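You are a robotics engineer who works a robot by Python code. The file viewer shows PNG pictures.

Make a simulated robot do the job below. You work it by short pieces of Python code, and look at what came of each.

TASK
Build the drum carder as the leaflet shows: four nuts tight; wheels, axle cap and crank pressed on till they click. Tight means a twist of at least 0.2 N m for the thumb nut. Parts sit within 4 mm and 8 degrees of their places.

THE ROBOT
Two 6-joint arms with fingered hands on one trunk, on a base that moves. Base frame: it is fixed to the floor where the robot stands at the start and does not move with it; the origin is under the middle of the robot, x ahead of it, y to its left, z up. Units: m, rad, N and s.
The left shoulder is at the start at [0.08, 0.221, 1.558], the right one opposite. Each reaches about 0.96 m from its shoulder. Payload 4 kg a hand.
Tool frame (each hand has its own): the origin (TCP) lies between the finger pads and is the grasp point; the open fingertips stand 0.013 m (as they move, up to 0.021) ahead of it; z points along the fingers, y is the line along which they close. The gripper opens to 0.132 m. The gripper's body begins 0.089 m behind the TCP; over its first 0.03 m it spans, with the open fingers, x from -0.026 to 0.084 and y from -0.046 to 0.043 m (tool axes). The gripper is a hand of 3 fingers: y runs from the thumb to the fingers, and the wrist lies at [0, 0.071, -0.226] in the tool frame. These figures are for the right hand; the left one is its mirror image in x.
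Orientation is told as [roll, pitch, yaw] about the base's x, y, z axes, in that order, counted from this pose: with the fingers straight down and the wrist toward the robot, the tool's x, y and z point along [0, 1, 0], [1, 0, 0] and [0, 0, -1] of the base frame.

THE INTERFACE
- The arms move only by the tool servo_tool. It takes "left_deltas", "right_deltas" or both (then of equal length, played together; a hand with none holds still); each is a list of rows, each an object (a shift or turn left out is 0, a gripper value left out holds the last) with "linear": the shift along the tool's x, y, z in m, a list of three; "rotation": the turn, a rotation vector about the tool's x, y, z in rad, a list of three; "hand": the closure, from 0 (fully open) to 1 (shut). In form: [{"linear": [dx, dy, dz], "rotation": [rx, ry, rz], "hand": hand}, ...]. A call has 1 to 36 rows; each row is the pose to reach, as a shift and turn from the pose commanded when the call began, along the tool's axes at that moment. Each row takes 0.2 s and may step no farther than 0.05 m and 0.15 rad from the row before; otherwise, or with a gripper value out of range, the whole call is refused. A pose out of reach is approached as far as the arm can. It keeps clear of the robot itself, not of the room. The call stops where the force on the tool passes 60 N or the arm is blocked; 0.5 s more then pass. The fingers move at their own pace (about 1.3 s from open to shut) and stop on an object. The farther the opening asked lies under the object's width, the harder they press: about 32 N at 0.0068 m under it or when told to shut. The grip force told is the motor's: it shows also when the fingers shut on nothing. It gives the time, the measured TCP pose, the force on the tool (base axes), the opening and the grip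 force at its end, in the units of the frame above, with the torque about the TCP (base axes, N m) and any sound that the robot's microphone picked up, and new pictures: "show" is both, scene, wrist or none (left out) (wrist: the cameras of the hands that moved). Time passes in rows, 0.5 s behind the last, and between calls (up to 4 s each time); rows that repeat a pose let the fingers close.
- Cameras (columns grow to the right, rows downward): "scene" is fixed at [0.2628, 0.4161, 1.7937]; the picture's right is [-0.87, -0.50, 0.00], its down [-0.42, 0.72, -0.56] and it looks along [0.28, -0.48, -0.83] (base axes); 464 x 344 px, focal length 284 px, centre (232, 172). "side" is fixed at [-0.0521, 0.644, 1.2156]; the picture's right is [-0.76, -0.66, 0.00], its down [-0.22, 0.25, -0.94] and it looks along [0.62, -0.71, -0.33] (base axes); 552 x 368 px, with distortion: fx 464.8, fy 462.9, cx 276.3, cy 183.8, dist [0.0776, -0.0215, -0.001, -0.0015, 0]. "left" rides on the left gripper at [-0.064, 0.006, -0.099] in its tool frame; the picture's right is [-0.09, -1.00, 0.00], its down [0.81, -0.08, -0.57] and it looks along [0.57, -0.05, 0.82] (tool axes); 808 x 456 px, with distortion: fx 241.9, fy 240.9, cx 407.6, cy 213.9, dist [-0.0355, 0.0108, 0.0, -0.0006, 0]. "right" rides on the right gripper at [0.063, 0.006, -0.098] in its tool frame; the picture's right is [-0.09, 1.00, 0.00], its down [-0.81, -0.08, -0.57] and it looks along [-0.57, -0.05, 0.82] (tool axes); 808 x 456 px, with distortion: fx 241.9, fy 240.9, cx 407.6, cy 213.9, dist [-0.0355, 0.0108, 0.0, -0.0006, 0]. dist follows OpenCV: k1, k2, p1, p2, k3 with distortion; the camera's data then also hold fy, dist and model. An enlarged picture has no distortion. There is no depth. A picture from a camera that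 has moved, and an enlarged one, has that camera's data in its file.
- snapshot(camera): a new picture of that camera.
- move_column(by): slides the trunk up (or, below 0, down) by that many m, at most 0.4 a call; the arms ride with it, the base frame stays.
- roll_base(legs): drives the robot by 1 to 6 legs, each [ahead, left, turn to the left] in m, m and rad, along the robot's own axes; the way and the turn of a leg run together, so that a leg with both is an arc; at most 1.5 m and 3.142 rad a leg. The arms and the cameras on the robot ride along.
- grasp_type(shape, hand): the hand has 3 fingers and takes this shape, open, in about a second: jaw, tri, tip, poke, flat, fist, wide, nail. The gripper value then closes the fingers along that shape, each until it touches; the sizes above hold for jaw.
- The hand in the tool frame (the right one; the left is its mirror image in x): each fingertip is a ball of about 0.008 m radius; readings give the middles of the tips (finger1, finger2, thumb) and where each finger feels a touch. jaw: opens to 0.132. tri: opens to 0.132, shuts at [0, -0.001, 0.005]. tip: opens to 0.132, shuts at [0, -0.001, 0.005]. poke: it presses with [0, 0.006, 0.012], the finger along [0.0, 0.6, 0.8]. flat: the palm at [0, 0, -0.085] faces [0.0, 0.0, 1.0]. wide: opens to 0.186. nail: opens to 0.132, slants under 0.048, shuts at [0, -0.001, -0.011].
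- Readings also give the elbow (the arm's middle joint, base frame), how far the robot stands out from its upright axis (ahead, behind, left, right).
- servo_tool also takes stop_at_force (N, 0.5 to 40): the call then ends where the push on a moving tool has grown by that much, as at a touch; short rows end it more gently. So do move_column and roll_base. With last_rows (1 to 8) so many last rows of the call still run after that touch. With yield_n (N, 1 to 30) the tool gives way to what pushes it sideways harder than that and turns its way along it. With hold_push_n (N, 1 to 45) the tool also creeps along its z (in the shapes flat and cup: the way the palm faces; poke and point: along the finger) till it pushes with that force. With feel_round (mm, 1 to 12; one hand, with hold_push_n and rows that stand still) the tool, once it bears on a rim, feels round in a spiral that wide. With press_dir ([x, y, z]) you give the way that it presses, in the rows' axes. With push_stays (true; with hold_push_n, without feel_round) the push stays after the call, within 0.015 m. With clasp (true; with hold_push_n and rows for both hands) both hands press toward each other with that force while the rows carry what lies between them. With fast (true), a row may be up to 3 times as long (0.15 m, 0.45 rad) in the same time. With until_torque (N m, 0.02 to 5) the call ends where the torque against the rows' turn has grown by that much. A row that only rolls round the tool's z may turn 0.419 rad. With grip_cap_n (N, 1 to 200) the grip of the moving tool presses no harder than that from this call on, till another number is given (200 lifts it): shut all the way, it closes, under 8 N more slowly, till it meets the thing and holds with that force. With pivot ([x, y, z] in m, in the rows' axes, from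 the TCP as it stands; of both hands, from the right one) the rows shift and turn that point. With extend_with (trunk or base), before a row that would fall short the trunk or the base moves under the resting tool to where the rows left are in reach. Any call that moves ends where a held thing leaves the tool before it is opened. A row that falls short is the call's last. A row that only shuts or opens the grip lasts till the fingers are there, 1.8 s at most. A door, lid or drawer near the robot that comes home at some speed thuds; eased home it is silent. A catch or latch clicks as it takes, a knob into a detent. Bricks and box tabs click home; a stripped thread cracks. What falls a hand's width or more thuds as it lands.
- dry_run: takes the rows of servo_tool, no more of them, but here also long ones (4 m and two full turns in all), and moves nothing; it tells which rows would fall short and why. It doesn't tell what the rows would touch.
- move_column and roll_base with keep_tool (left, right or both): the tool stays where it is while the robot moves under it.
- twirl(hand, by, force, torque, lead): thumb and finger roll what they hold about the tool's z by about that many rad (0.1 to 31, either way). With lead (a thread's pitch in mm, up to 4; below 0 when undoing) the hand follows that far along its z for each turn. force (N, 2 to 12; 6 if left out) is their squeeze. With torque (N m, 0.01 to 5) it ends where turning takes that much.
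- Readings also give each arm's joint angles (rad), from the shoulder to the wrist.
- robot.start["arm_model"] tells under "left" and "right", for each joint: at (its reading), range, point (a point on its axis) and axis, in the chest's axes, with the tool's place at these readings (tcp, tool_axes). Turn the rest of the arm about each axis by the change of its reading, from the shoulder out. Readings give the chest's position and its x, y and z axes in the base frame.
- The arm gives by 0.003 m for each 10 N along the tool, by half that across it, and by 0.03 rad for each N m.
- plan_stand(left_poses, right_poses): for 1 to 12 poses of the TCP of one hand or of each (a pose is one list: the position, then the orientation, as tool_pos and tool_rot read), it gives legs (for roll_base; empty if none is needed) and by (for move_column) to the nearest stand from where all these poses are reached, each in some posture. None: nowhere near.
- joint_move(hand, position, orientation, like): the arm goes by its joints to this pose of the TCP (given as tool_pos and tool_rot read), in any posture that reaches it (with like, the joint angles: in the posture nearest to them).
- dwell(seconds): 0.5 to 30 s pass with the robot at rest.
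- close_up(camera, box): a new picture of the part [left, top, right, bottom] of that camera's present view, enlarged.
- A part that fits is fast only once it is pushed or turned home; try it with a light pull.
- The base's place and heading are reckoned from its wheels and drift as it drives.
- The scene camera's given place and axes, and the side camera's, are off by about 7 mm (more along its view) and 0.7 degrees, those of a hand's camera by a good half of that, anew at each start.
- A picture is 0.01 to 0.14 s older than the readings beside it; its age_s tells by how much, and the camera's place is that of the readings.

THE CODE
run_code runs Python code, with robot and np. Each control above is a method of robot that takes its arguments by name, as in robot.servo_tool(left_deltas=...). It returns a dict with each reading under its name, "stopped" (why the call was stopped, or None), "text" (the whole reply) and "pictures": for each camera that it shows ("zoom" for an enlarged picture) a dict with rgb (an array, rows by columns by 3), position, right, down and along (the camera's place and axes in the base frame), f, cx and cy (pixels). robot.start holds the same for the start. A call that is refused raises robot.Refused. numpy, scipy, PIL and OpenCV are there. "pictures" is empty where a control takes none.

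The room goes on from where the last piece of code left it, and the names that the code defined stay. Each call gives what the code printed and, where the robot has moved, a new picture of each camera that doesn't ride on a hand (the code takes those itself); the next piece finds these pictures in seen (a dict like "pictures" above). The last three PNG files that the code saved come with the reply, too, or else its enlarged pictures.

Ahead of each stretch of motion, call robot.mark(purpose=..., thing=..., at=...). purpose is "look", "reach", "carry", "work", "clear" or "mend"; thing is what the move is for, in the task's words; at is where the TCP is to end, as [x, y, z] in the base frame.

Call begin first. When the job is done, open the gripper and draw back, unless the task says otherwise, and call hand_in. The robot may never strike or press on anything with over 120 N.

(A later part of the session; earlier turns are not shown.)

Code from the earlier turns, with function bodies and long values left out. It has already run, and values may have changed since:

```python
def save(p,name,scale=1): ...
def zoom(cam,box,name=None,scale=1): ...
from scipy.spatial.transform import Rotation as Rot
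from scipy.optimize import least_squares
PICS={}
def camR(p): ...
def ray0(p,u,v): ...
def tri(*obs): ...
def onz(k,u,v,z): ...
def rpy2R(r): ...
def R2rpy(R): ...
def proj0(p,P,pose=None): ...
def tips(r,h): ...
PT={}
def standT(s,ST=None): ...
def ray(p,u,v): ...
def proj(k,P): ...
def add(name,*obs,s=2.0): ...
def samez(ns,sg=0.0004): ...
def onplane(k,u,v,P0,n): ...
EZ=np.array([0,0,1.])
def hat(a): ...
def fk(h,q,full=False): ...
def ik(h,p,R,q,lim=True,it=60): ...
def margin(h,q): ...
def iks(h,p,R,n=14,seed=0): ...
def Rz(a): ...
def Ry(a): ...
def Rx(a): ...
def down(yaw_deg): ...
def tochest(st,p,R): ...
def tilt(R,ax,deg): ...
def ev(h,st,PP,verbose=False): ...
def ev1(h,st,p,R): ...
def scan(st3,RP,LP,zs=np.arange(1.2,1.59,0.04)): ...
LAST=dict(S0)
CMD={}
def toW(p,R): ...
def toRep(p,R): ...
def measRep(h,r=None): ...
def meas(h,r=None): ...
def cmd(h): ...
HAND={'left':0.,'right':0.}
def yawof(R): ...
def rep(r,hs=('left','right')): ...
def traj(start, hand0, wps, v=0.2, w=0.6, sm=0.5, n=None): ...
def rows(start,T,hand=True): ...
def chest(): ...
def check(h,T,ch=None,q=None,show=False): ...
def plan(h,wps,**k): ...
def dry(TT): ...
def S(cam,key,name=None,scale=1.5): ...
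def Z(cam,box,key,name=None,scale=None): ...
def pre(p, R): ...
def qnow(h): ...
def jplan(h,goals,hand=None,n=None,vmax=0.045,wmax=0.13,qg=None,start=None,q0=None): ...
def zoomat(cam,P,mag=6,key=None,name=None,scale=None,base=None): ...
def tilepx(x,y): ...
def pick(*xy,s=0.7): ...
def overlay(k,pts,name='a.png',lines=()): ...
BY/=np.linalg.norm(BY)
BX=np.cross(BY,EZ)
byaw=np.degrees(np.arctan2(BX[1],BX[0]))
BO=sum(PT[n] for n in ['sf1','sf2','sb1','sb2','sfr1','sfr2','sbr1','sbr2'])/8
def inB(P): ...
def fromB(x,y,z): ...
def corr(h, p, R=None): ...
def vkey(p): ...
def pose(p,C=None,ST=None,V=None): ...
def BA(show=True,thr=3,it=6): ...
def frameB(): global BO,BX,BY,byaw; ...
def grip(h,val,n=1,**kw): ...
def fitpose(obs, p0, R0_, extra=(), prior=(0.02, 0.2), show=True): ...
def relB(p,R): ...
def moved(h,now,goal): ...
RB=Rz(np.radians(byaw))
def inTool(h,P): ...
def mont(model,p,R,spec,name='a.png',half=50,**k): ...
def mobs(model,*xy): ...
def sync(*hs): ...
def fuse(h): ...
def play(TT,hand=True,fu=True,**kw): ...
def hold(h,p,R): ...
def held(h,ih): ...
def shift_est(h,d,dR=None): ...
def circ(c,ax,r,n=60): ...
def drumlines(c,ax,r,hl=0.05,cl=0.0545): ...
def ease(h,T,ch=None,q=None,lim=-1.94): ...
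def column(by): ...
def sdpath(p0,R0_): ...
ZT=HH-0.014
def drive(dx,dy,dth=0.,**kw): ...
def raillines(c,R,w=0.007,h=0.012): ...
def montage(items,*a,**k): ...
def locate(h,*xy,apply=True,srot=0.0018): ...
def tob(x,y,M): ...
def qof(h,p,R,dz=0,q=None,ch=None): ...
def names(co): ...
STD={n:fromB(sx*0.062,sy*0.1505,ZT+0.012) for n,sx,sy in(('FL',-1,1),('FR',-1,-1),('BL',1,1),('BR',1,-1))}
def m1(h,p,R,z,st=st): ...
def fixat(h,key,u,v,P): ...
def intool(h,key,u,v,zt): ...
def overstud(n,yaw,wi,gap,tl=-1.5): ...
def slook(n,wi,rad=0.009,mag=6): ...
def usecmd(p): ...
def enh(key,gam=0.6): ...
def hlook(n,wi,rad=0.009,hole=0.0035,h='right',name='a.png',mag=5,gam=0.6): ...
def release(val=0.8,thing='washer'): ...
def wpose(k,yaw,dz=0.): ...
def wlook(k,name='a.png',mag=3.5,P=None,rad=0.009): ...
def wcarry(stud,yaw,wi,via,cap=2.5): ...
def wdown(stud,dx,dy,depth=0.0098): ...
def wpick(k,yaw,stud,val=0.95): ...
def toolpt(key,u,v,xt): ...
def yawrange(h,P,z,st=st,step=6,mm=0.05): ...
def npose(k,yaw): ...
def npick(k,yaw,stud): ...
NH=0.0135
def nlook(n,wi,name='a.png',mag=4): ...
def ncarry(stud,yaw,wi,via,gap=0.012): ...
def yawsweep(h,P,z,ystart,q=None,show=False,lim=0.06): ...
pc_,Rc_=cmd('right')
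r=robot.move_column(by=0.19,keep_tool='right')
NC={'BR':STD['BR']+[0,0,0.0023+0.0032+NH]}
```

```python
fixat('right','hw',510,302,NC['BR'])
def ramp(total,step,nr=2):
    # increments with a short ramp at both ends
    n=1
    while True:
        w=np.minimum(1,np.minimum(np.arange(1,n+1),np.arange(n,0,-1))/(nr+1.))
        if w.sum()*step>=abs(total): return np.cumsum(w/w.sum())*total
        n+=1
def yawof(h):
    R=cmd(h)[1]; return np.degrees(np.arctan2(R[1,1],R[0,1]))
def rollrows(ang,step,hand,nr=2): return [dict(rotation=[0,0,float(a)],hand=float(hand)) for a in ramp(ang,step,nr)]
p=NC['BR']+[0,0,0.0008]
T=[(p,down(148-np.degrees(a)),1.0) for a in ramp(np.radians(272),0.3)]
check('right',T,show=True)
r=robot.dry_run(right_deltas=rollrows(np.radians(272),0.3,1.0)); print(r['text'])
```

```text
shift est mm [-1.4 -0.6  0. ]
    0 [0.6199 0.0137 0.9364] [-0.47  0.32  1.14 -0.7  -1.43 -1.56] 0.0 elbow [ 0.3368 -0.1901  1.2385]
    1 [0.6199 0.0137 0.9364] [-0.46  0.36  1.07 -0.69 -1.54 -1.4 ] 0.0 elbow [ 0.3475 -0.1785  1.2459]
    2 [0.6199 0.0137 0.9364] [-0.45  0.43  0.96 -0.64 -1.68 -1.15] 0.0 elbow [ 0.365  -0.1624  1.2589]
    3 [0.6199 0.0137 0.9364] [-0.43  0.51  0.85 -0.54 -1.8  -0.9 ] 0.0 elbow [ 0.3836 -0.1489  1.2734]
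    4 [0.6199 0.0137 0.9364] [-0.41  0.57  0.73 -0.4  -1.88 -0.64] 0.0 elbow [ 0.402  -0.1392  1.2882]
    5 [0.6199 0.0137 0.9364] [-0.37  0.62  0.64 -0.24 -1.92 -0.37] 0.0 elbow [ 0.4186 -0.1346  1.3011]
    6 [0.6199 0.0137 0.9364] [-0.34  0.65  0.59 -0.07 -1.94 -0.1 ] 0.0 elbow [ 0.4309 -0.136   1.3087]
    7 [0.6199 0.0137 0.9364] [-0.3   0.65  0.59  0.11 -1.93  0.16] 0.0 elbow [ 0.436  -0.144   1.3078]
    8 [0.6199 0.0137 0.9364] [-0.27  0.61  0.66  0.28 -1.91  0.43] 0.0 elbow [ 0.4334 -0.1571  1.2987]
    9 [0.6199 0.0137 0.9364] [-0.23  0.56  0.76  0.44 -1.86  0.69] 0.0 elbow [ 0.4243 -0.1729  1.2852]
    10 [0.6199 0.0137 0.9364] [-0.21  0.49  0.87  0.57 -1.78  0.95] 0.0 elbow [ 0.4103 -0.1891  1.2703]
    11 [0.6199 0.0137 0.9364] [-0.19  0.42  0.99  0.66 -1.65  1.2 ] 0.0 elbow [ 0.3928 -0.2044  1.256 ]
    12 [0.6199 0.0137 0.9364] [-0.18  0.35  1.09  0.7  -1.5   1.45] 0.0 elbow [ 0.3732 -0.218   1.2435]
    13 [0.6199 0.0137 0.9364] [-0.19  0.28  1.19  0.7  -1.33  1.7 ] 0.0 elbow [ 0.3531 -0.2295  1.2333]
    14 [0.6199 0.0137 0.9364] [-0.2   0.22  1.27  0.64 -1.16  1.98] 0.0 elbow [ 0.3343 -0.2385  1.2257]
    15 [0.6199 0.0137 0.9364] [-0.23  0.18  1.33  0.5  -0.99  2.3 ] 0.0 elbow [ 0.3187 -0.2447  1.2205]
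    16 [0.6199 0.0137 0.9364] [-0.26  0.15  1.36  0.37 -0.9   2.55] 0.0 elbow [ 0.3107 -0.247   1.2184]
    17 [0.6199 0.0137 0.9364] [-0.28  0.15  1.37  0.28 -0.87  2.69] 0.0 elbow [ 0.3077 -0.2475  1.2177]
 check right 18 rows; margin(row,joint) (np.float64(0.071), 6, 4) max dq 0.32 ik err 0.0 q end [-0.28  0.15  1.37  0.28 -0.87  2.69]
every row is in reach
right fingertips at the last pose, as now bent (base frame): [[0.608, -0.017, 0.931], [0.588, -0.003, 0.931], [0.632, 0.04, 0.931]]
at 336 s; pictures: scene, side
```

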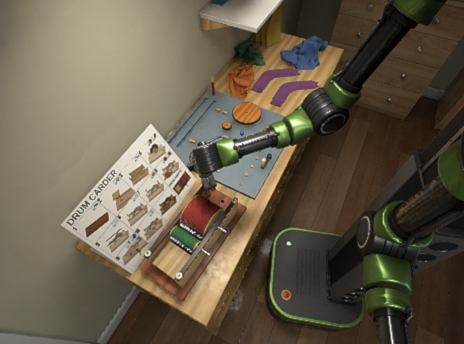

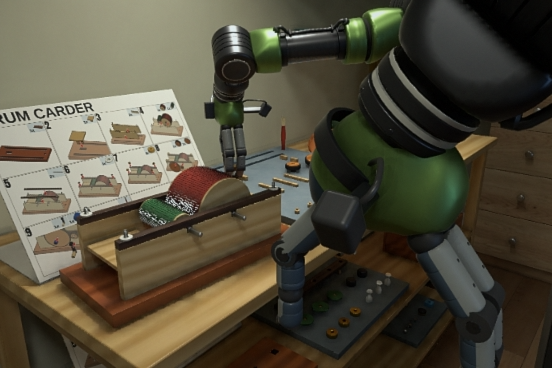

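```python
def roll(h,ang,step,hand,pre=0,nr=2,**kw):
    rw=[dict(hand=float(hand))]*pre+rollrows(ang,step,hand,nr); p,R=CMD[h]; y0=yawof(h)
    r=robot.servo_tool(**{h+'_deltas':rw},**kw); rep(r,[h]); HAND[h]=hand
    CMD[h]=(p,R@Rz(ang))
    if r['stopped']:
        pm,Rm=measRep(h); a=Rot.from_matrix(R.T@Rm).as_rotvec()[2]; CMD[h]=(p,R@Rz(a)); print('  turned (mod 2pi)',round(a,3))
    print('  yaw',round(y0,1),'->',round(yawof(h),1),'pos err mm',((meas(h)[0]-cmd(h)[0])*1000).round(1),'tips',LAST[h+'_fingertips']); return r
R=down(148)
r=play({'right':[(p,R,0.72),(p,R,0.76),(p,R,1.0),(p,R,1.0)]},fu=False,grip_cap_n=8)
r=roll('right',np.radians(272),0.2,1.0,until_torque=0.12,stop_at_force=10)
wlook('nut',P=NC['BR'],rad=0.013,mag=4)
```

```text
t 338.6 stopped: None | chest z 1.5825
  right [0.6206 0.0146 0.9363] rpy [  0.06   0.23 148.25] F [0.6, -0.4, 0.1] T [0.0, 0.0, 0.0] w 0.0192 gf 5.7 q [-0.47  0.29  1.18 -0.7  -1.38 -1.65]
  > left_mean force: [-0.07, -0.02, -0.06]
  > right_mean force: [0.17, 0.03, -0.14]
  > right_touch: [[0.0096, 0.0144, 0.0051], [-0.0071, 0.0124, 0.0053], [0.0011, -0.0106, 0.0043]]
  > right joints allow a turn about the tool's z of: [4.887, -1.047]
t 344.4 stopped: None | chest z 1.5825
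  right [0.6209 0.016  0.9357] rpy [  -0.06    0.11 -124.02] F [-1.6, 3.3, 0.1] T [0.04, 0.03, 0.05] w 0.0165 gf 7.9 q [-0.28  0.14  1.38  0.28 -0.87  2.7 ]
  > right_touch: [[0.009, 0.0127, 0.0057], [-0.0069, 0.0107, 0.0054], [0.0005, -0.0109, 0.0027]]
  > right joints allow a turn about the tool's z of: [0.175, -5.76]
  yaw 148.0 -> -124.0 pos err mm [ 1.1  2.4 -0.7] tips [[0.0122, 0.0175, 0.004], [-0.0127, 0.015, 0.0057], [0.0001, -0.018, 0.0048]]
pred px [505.1981 277.8747]
at 344 s; pictures: scene, side, a.png
```

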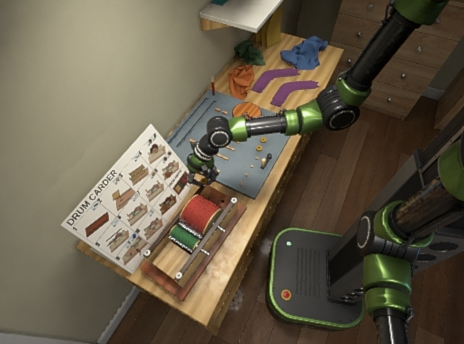

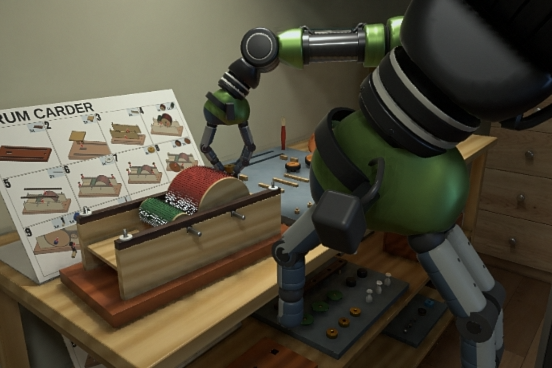

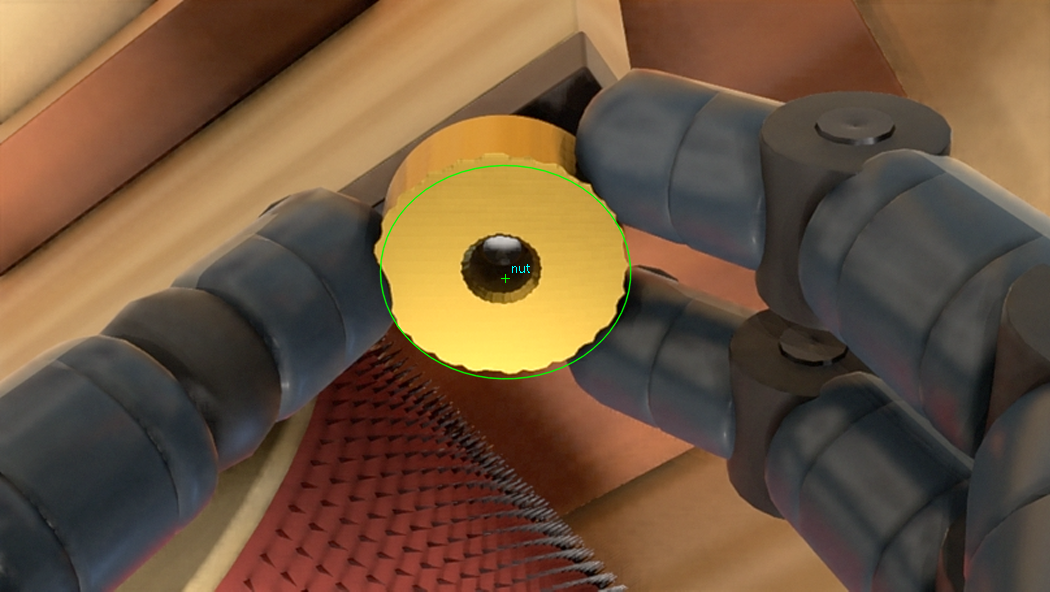

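```python
def stroke(h,y_hi,y_lo,dz,dxy=(0,0),step=0.2,back=0.33,cap=8,tq=0.12,op=0.745):
    pc,Rc=cmd(h); y=yawof(h)
    while y>y_hi+1: y-=360
    while y<y_hi-359: y+=360
    r=play({h:[(pc+[dxy[0],dxy[1],dz],Rc,op)]},fu=False)
    r=roll(h,-np.radians(y_hi-y),back,op,stop_at_force=5)
    if r['stopped']: return r
    return roll(h,np.radians(y_hi-y_lo),step,1.0,pre=2,until_torque=tq,stop_at_force=12,grip_cap_n=cap)
r=stroke('right',205,-124,-0.001,dxy=(-0.0002,0.0004))
wlook('nut',P=NC['BR']-[0,0,0.0017],rad=0.013,mag=4)
zoomat('side',STD['BR']+[0,0,0.012],key='sw',scale=2); enh('sw',0.6); overlay('sw',{},'b.png')
```

```text
t 345.1 stopped: None | chest z 1.5825
  right [0.6207 0.0148 0.9346] rpy [   0.      0.06 -124.07] F [-0.9, -0.1, -0.2] T [-0.03, 0.01, -0.01] w 0.024 gf 0.0 q [-0.28  0.14  1.38  0.28 -0.87  2.7 ]
  > right joints allow a turn about the tool's z of: [0.175, -5.76]
t 349.7 stopped: None | chest z 1.5825
  right [0.6212 0.0144 0.9336] rpy [   0.11    0.06 -155.01] F [-0.7, -0.1, 0.0] T [0.04, -0.02, -0.02] w 0.0357 gf 0.0 q [-0.37  0.14  1.38 -0.26 -0.86 -2.74]
  > right joints allow a turn about the tool's z of: [5.934, -0.175]
  yaw -124.0 -> -155.0 pos err mm [ 1.6  0.4 -1.8] tips [[0.0116, 0.0242, 0.0052], [-0.0122, 0.0255, 0.0049], [-0.0005, -0.0261, 0.004]]
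t 357.5 stopped: None | chest z 1.5825
  right [0.6198 0.015  0.933 ] rpy [   0.      0.   -123.79] F [-1.0, -0.7, 0.9] T [-0.05, 0.03, 0.07] w 0.02 gf 5.6 q [-0.28  0.14  1.38  0.28 -0.87  2.7 ]
  > right_touch: [[0.008, 0.0107, 0.0052], [-0.0069, 0.011, 0.0047], [0.0016, -0.0124, 0.0033]]
  > right joints allow a turn about the tool's z of: [0.175, -5.76]
  yaw -155.0 -> -124.0 pos err mm [ 0.2  1.  -2.4] tips [[0.0121, 0.0161, 0.0045], [-0.0118, 0.0161, 0.0055], [0.0006, -0.0196, 0.0038]]
pred px [523.0936 270.6028]
at 357 s; pictures: scene, side, a.png, b.png
```

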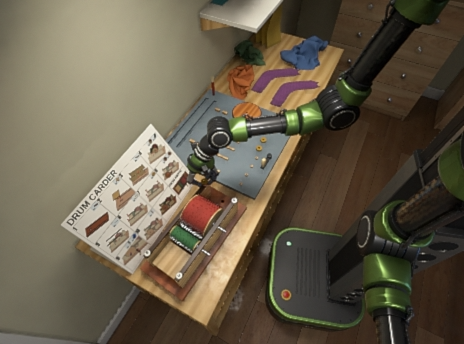

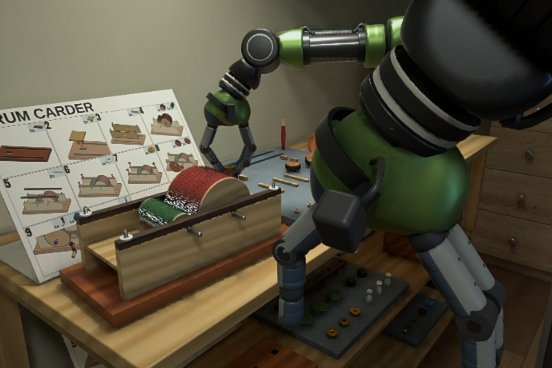

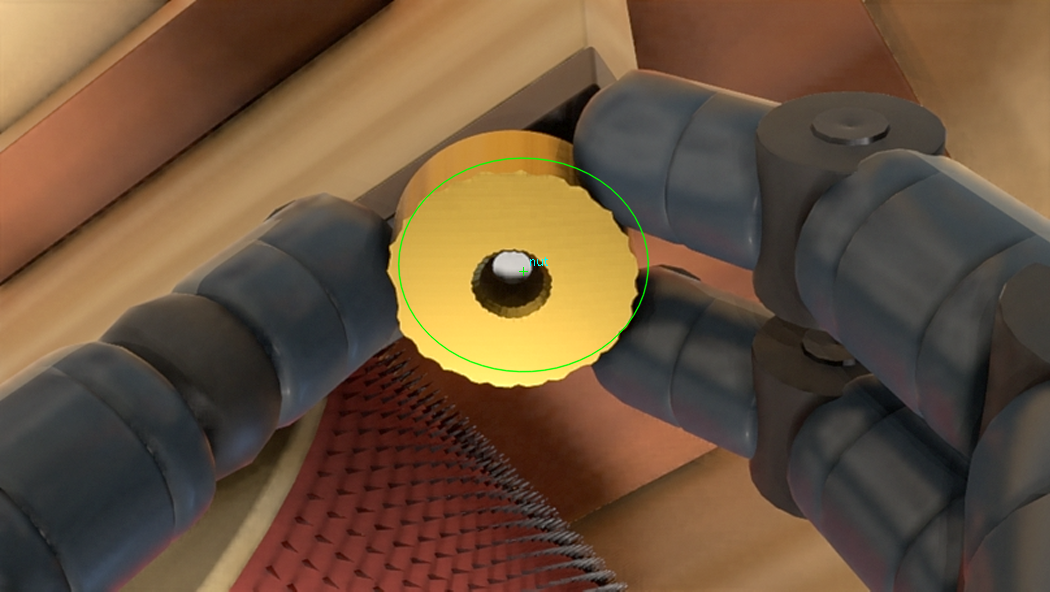

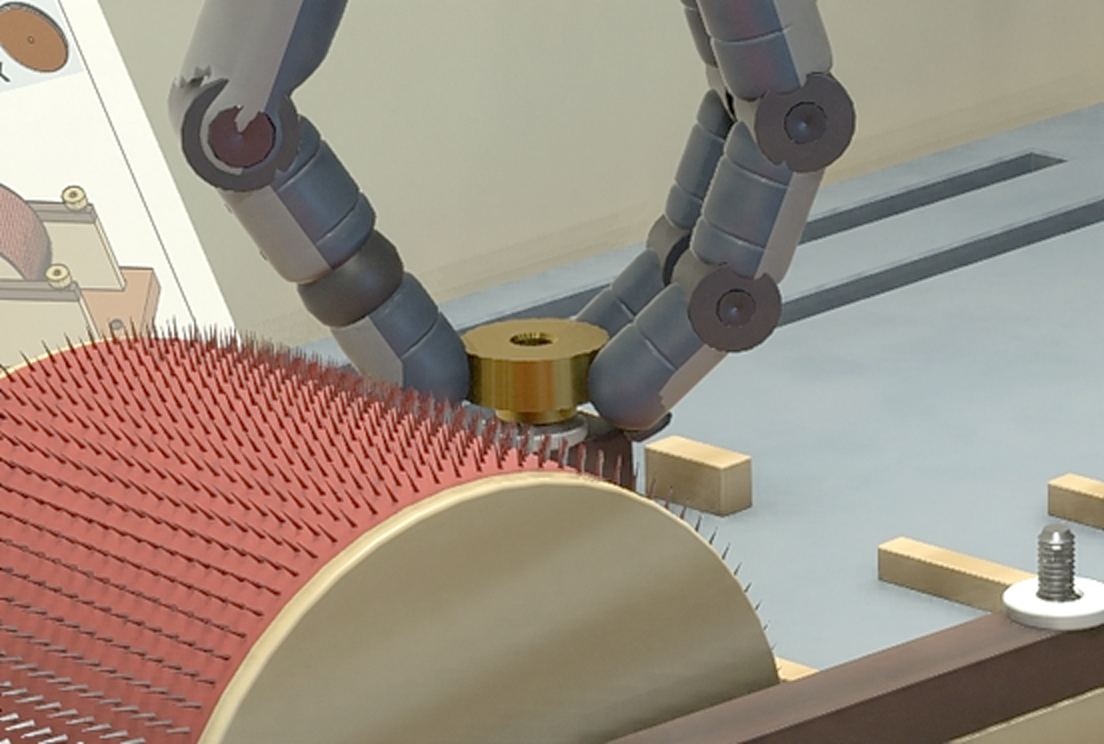

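```python
shift_est('right',np.array([0.0003,0.0008,-0.002]))
r=stroke('right',205,-124,0.001,dxy=(0,0))
zoomat('side',STD['BR']+[0,0,0.012],key='sw',scale=2); enh('sw',0.6); overlay('sw',{},'b.png')
```

```text
t 358.6 stopped: None | chest z 1.5825
  right [0.6209 0.0148 0.9354] rpy [   0.      0.   -123.79] F [-1.5, -0.1, -0.3] T [0.05, -0.03, -0.03] w 0.033 gf 0.0 q [-0.28  0.14  1.38  0.28 -0.87  2.7 ]
  > right joints allow a turn about the tool's z of: [0.175, -5.76]
t 363.2 stopped: None | chest z 1.5825
  right [0.6209 0.0144 0.9355] rpy [  -0.06    0.23 -154.9 ] F [-0.5, -0.2, -0.4] T [0.01, -0.01, 0.0] w 0.0339 gf 0.0 q [-0.37  0.14  1.39 -0.25 -0.86 -2.75]
  > right joints allow a turn about the tool's z of: [5.934, -0.175]
  yaw -124.0 -> -155.0 pos err mm [ 1.  -0.4  1.1] tips [[0.0123, 0.0251, 0.0059], [-0.012, 0.0248, 0.0051], [-0.001, -0.0262, 0.0036]]
t 371.2 stopped: None | chest z 1.5825
  right [0.6209 0.0148 0.9349] rpy [   0.      0.11 -123.85] F [-0.1, -1.2, 0.5] T [-0.01, 0.01, 0.07] w 0.0194 gf 7.8 q [-0.28  0.14  1.38  0.28 -0.87  2.7 ]
  > right_touch: [[0.0085, 0.0114, 0.0053], [-0.0079, 0.0117, 0.0055], [0.0, -0.0126, 0.0043]]
  > right joints allow a turn about the tool's z of: [0.175, -5.76]
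  yaw -155.0 -> -124.0 pos err mm [ 1.  -0.   0.5] tips [[0.0121, 0.0164, 0.0054], [-0.0114, 0.0153, 0.005], [0.0002, -0.0183, 0.0041]]
at 371 s; pictures: scene, side, b.png
```

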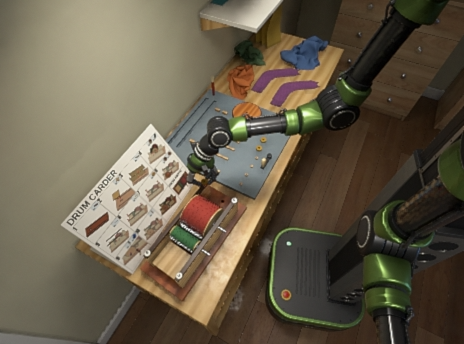

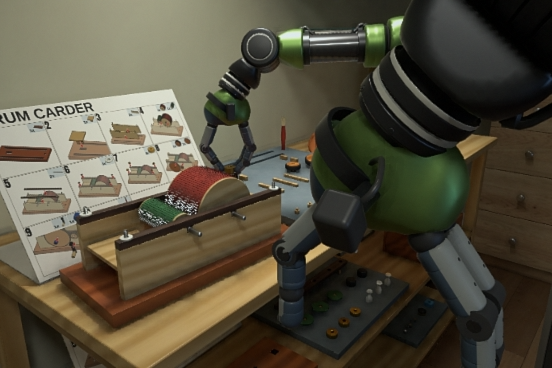

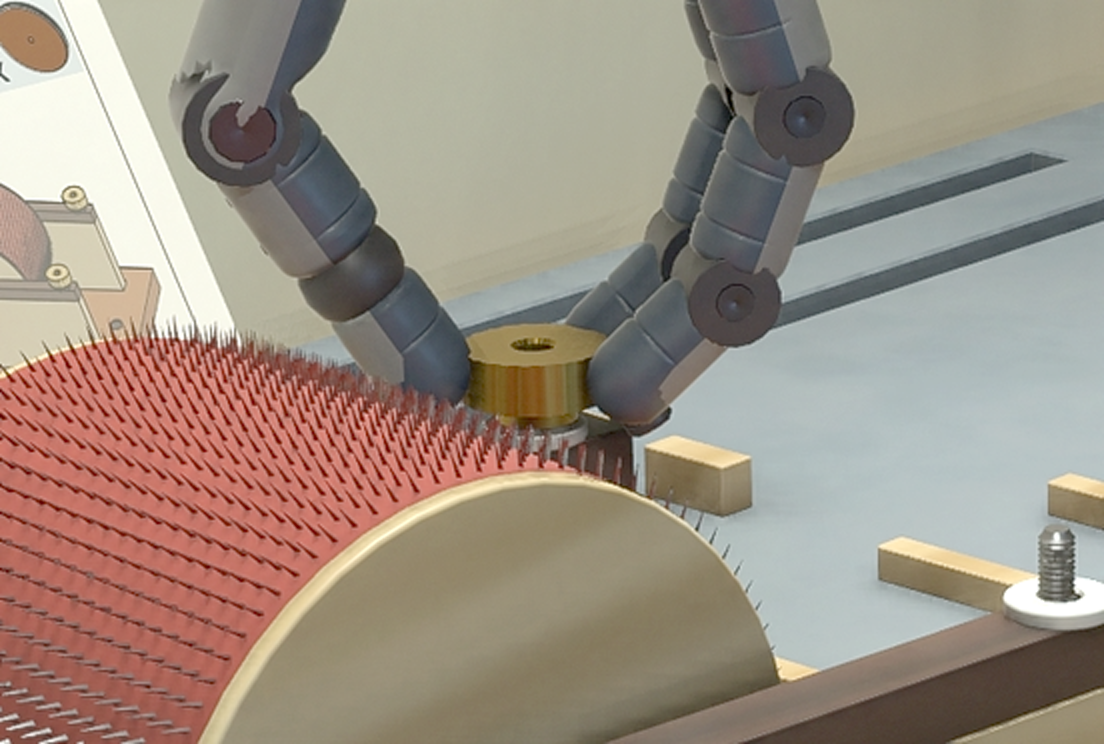

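```python
r=stroke('right',205,-124,-0.001,dxy=(0,-0.0002),cap=12,tq=0.14)
zoomat('side',STD['BR']+[0,0,0.012],key='sw',scale=2); enh('sw',0.6); overlay('sw',{},'b.png')
```

```text
t 371.9 stopped: None | chest z 1.5825
  right [0.6212 0.0137 0.9343] rpy [   0.      0.11 -123.85] F [0.7, 0.1, -0.7] T [-0.01, -0.02, 0.0] w 0.025 gf 0.1 q [-0.28  0.14  1.38  0.28 -0.87  2.69]
  > right joints allow a turn about the tool's z of: [0.175, -5.76]
t 376.5 stopped: None | chest z 1.5825
  right [0.621  0.0135 0.9346] rpy [   0.23    0.06 -155.19] F [-0.8, -0.5, -0.5] T [0.0, 0.01, -0.01] w 0.0341 gf 0.1 q [-0.37  0.14  1.38 -0.26 -0.86 -2.74]
  > right joints allow a turn about the tool's z of: [5.934, -0.175]
  yaw -124.0 -> -155.0 pos err mm [ 1.1 -1.1  1.2] tips [[0.0121, 0.0248, 0.0051], [-0.0119, 0.0249, 0.0055], [0.0002, -0.0262, 0.0039]]
t 384.8 stopped: None | chest z 1.5817
  right [0.6219 0.0143 0.9351] rpy [   0.23    0.34 -123.79] F [1.6, -1.9, 0.5] T [-0.03, 0.03, 0.14] w 0.0187 gf 12.3 q [-0.28  0.14  1.38  0.28 -0.86  2.69]
  > right_touch: [[0.0073, 0.0094, 0.0052], [-0.0087, 0.0141, 0.0046], [-0.0006, -0.0115, 0.0033]]
  > right joints allow a turn about the tool's z of: [0.175, -5.76]
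  yaw -155.0 -> -124.0 pos err mm [ 2.  -0.3  1.7] tips [[0.012, 0.0136, 0.0059], [-0.0124, 0.0176, 0.0051], [0.0006, -0.0173, 0.0034]]
at 385 s; pictures: scene, side, b.png
```

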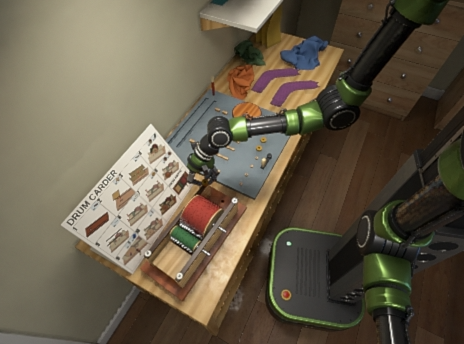

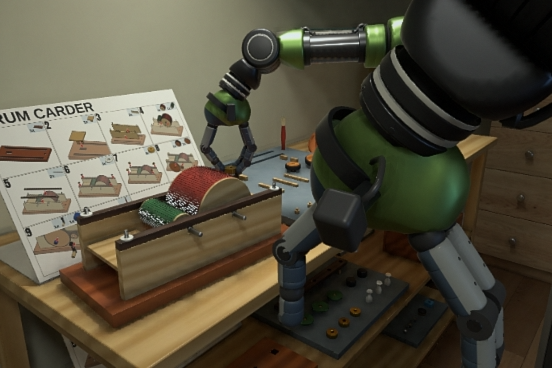

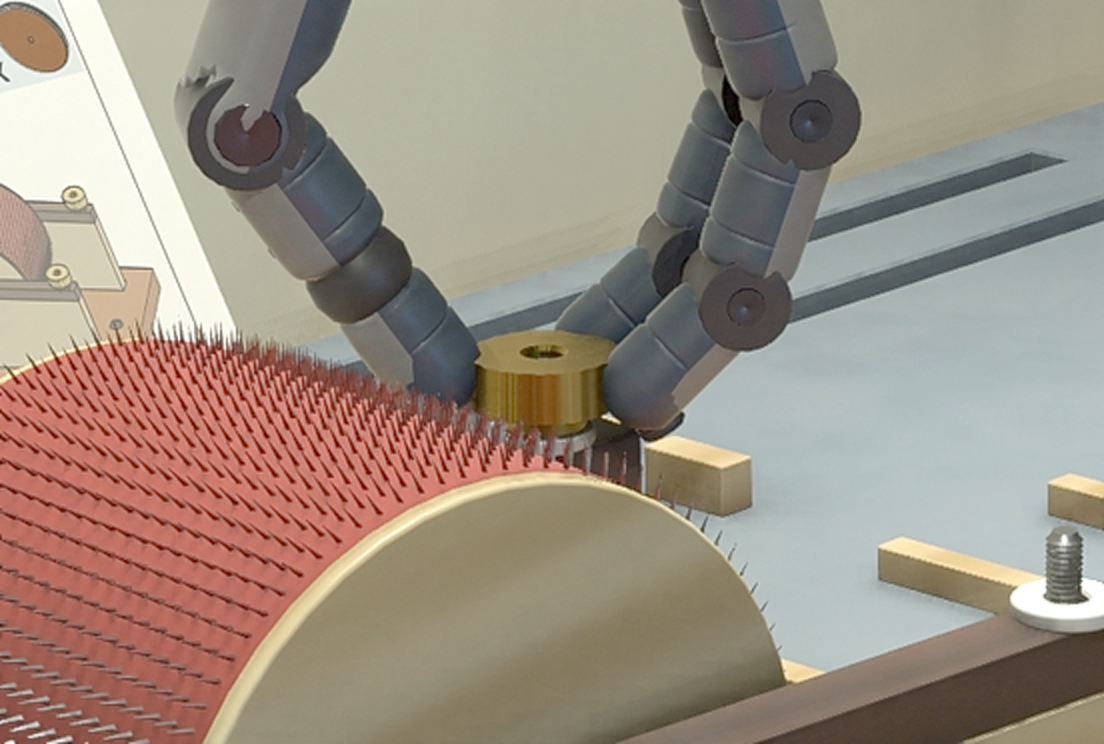

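```python
pc_,Rc_=cmd('right')
r=play({'right':[(pc_+[0,-0.0006,-0.0006],Rc_,0.745)]},fu=False)
r=roll('right',-np.radians(110),0.33,0.745,stop_at_force=5)
pc_,Rc_=cmd('right')
r=play({'right':[(pc_,Rc_,1.0),(pc_,Rc_,1.0)]},fu=False,grip_cap_n=24)
```

```text
t 386.0 stopped: None | chest z 1.5817
  right [0.6208 0.0148 0.9331] rpy [   0.06    0.4  -123.79] F [-0.2, -0.7, -1.1] T [0.01, -0.02, -0.03] w 0.0346 gf 0.1 q [-0.28  0.14  1.38  0.28 -0.86  2.69]
  > right joints allow a turn about the tool's z of: [0.175, -5.76]
t 388.2 stopped: None | chest z 1.5817
  right [0.6204 0.0147 0.9332] rpy [  0.11   0.06 -13.72] F [0.2, 0.5, 0.5] T [-0.02, 0.03, 0.02] w 0.0346 gf 0.1 q [-0.22  0.51  0.83  0.51 -1.83  0.83]
  > right joints allow a turn about the tool's z of: [2.094, -3.84]
  yaw -124.0 -> -14.0 pos err mm [0.5 0.7 0.4] tips [[0.0119, 0.0248, 0.0043], [-0.012, 0.0251, 0.0063], [0.0003, -0.0263, 0.004]]
t 390.8 stopped: None | chest z 1.5818
  right [0.6207 0.0145 0.933 ] rpy [  0.    -0.06 -13.78] F [-0.6, 4.4, 0.0] T [-0.03, -0.04, 0.03] w 0.0186 gf 24.5 q [-0.22  0.51  0.84  0.51 -1.83  0.83]
  > left_mean force: [-0.06, -0.07, 0.06]
  > right_mean force: [-0.08, 0.49, 0.12]
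  > right_touch: [[0.0087, 0.0093, 0.0049], [-0.009, 0.0102, 0.0044], [-0.0004, -0.0141, 0.0033]]
  > right joints allow a turn about the tool's z of: [2.094, -3.84]
at 391 s; pictures: scene, side
```

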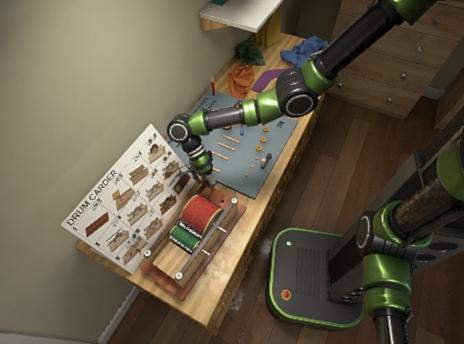

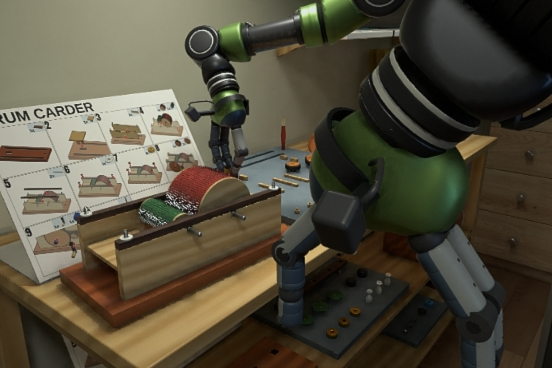

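```python
pc_,Rc_=cmd('right'); wlook('nut',P=pc_+Rc_@np.array([0,-0.002,0.0015]),rad=0.013,mag=4)
```

```text
pred px [559.6168 301.5776]
at 391 s; pictures: a.png
```

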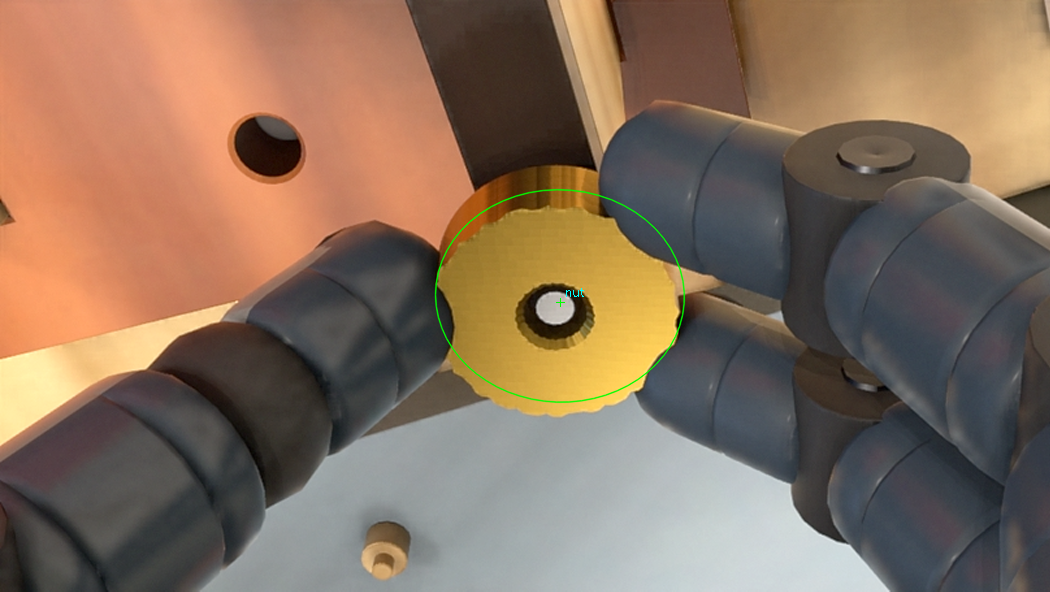

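```python
def tighten(h,piv,ang=1.7,step=0.07,tq=0.3):
    p,R=CMD[h]; rw=[dict(rotation=[0,0,float(a)],hand=1.0) for a in ramp(ang,step,1)][:36]
    r=robot.servo_tool(**{h+'_deltas':rw},pivot=[float(x) for x in piv],until_torque=tq); rep(r,[h])
    pm,Rm=measRep(h); a=Rot.from_matrix(R.T@Rm).as_rotvec()[2]; R2=R@Rz(a); CMD[h]=(p+R@np.array(piv)-R2@np.array(piv),R2)
    print('  turned',round(a,3),'pos err mm',((meas(h)[0]-cmd(h)[0])*1000).round(1)); return r
r=tighten('right',[-0.002,-0.0026,0])
zoomat('side',STD['BR']+[0,0,0.012],key='sw',scale=2); enh('sw',0.6); overlay('sw',{},'b.png')
```

```text
t 400.0 stopped: None | chest z 1.5812
  right [0.6221 0.0053 0.9358] rpy [   0.34    0.11 -111.13] F [8.2, -4.5, -0.4] T [-0.03, 0.0, 0.11] w 0.0142 gf 23.7 q [-0.24  0.15  1.37  0.45 -0.96  2.38]
  > right_touch: [-, [-0.0127, 0.0108, 0.0048], [-0.0035, -0.0085, 0.0016]]
  > right joints allow a turn about the tool's z of: [0.349, -5.585]
  turned 1.695 pos err mm [ 4.3 -4.3  3. ]
at 400 s; pictures: scene, side, b.png
```

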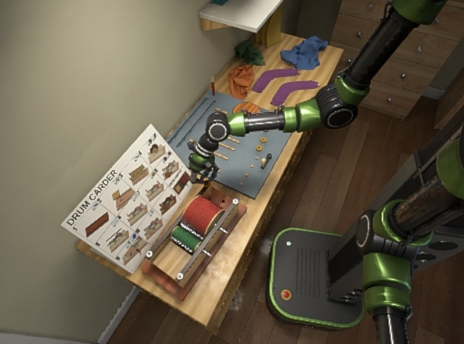

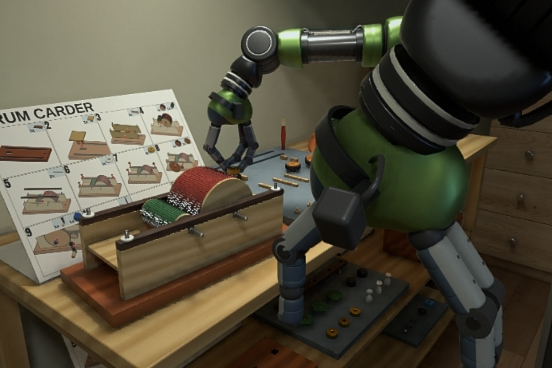

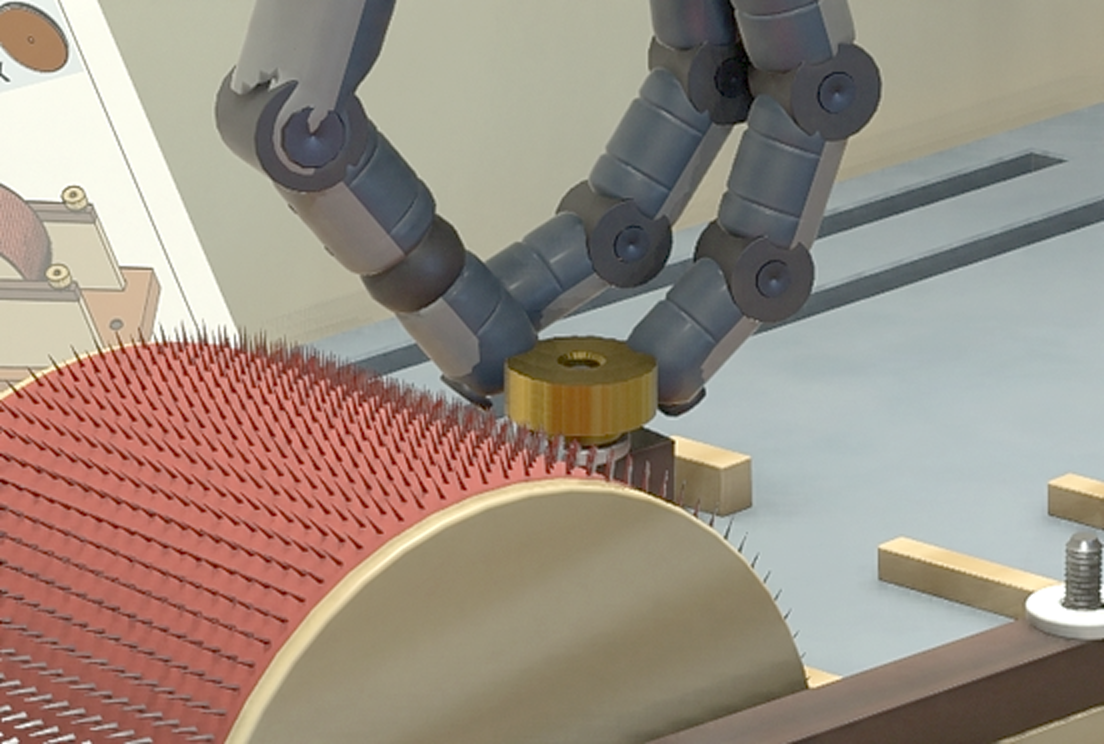

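```python
sync('right'); pc_,Rc_=cmd('right')
robot.mark(purpose='mend',thing='thumb nut',at=[float(x) for x in pc_])
r=robot.servo_tool(right_deltas=[dict(hand=0.70)],grip_cap_n=200); rep(r,['right']); HAND['right']=0.70; sync('right')
print(BO,byaw,{k:(inB(PT[k])*1000).round(1) for k in('b_nl','b_nr','b_fl','b_fr','hole')})
BM={k:inB(PT[k]) for k in('b_nl','b_nr','b_fl','hole')}
BM.update({n:np.array([sx*0.062,sy*0.1505,ZT+0.0272]) for n,sx,sy in(('FL',-1,1),('FR',-1,-1),('BL',1,1))})
mont(BM,BO,RB,[('side','b_nl b_fl FL FR BL'),('scene','b_nl b_nr hole FL FR BL')],half=50)
```

```text
t 402.6 stopped: None | chest z 1.5818
  right [0.6233 0.007  0.9365] rpy [   0.63    0.   -111.13] F [-0.2, 0.1, 0.2] T [0.0, 0.01, 0.0] w 0.0406 gf 0.0 q [-0.24  0.15  1.37  0.45 -0.96  2.38]
  > left_mean force: [-0.02, -0.03, -0.06]
  > right_mean force: [2.04, -3.77, 0.51]
  > right joints allow a turn about the tool's z of: [0.349, -5.585]
[0.5666 0.1675 0.8243] -3.287196969110882 {'b_nl': array([-89.7, 194.9,  -0. ]), 'b_nr': array([ -89.9, -194.7,   -0. ]), 'b_fl': array([ 89.8, 195.1,  -0. ]), 'b_fr': array([  89.9, -194.7,    0.1]), 'hole': array([   0.1, -165. ,    0.1])}
at 403 s; pictures: scene, side, a.png
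```

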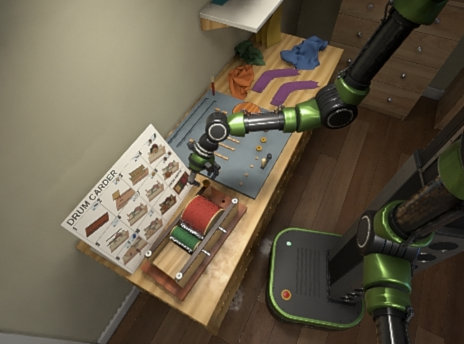

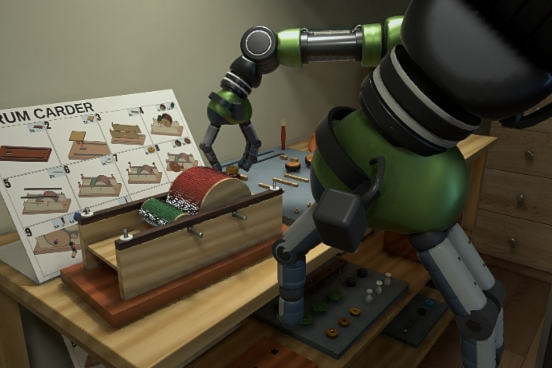

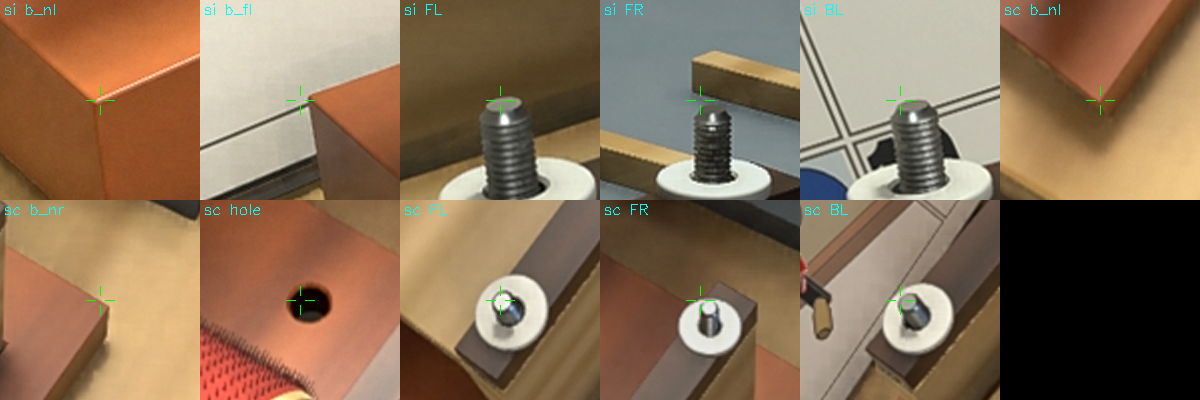

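```python
def setboard(*xy):
    global BO,byaw,BX,BY,RB,STD
    ob=mobs(BM,*xy)
    def f(x):
        R=Rz(np.radians(byaw)+x[2]); return np.concatenate([proj(k,BO+[x[0],x[1],0]+R@M)-[u,v] for k,u,v,M in ob])
    s=least_squares(f,np.zeros(3),x_scale=0.001); print('moved mm',(s.x[:2]*1000).round(1),'deg',np.degrees(s.x[2]).round(2),'res',s.fun.round(1))
    BO=BO+[s.x[0],s.x[1],0]; byaw=byaw+np.degrees(s.x[2]); RB=Rz(np.radians(byaw)); BX=RB[:,0].copy(); BY=RB[:,1].copy()
    STD={n:fromB(sx*0.062,sy*0.1505,ZT+0.012) for n,sx,sy in(('FL',-1,1),('FR',-1,-1),('BL',1,1),('BR',1,-1))}
setboard((96,101),(310,97),(504,103),(711,112),(910,104),(1101,101),(108,309),(310,303),(503,300),(709,308),(908,301))
NTOP=0.9165+0.0023+NH
wlook('nut',P=np.r_[STD['BR'][:2],NTOP],rad=0.013,mag=4)
zoomat('side',STD['BR']+[0,0,0.012],key='sw',scale=2); enh('sw',0.6); P=np.r_[STD['BR'][:2],NTOP]; overlay('sw',{'':P},'b.png',[circ(P,EZ,0.013)]); print(proj('sw',P))
```

```text
moved mm [-2.2 -0.2] deg -0.5 res [ 1.1  1.2 -0.3  0.7 -1.1 -0.1  1.8 -3.3 -0.4 -2.  -0.4  0.8  0.8 -1.  -0.1  0.9 -0.4  1.4  0.3 -0.8 -1.6 -1. ]
pred px [537.5712 278.9097]
[549.9008 351.0798]
at 403 s; pictures: a.png, b.png
```

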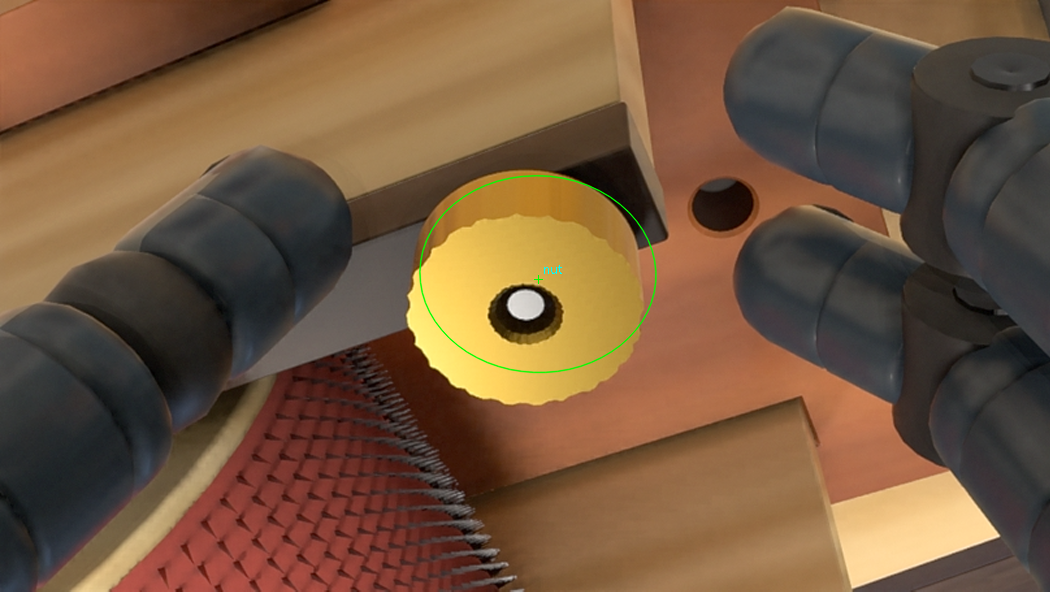

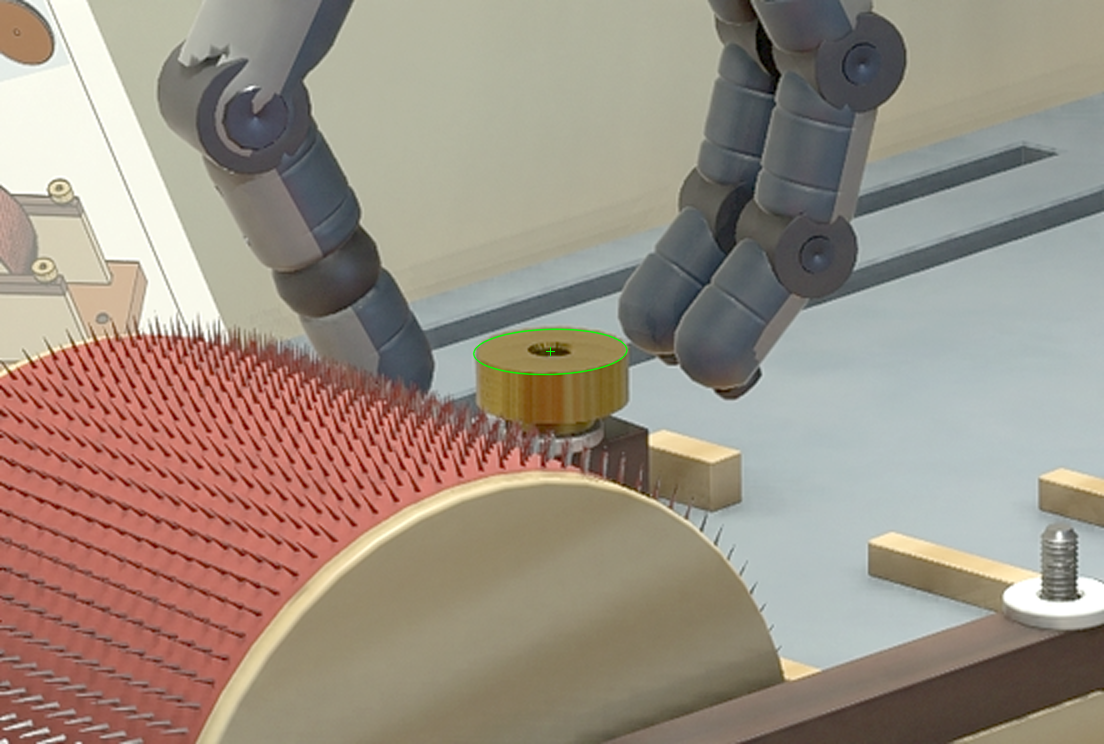

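```python
P=np.r_[STD['BR'][:2],NTOP]
fixat('right','hw',525,314,P)
p=P+[0,0,0.0018]; y=yawof('right')
r=play({'right':plan('right',[(p,down(y),0.745)],v=0.025,sm=0.2)},fu=False)
r=roll('right',-np.radians(190-y),0.33,0.745,stop_at_force=5)
wlook('nut',P=P,rad=0.013,mag=4)
zoomat('side',STD['BR']+[0,0,0.012],key='sw',scale=2); enh('sw',0.6); pc_,Rc_=cmd('right')
tp=[pc_+Rc_@np.array(t) for t in LAST['right_fingertips']]; vd=P-pose(PICS['sw'])[0]
overlay('sw',{'':P},'b.png',[circ(t,vd/np.linalg.norm(vd),0.0085) for t in tp])
```

```text
shift est mm [ 3.6 -3.4  0. ]
t 403.8 stopped: None | chest z 1.5818
  right [0.6079 0.0173 0.9317] rpy [  -0.57    0.17 -111.24] F [0.0, -0.2, -0.3] T [0.01, 0.03, 0.0] w 0.0332 gf 0.0 q [-0.27  0.14  1.37  0.45 -0.95  2.42]
  > right joints allow a turn about the tool's z of: [0.349, -5.585]
  (resynced)
t 408.5 stopped: None | chest z 1.5818
  right [0.608  0.0177 0.9326] rpy [  -0.17   -0.4  -170.48] F [0.2, 0.1, -0.1] T [0.0, 0.02, -0.02] w 0.0333 gf 0.0 q [-0.43  0.15  1.37 -0.46 -0.98 -2.36]
  > right_touch: [-, -, [0.0012, -0.0172, 0.0042]]
  > right joints allow a turn about the tool's z of: [5.585, -0.349]
  yaw -111.2 -> -170.1 pos err mm [0.1 0.4 0.9] tips [[0.0119, 0.0245, 0.0054], [-0.012, 0.0232, 0.0057], [0.0005, -0.0254, 0.0035]]
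pred px [519.5372 289.4011]
at 409 s; pictures: scene, side, a.png, b.png
```

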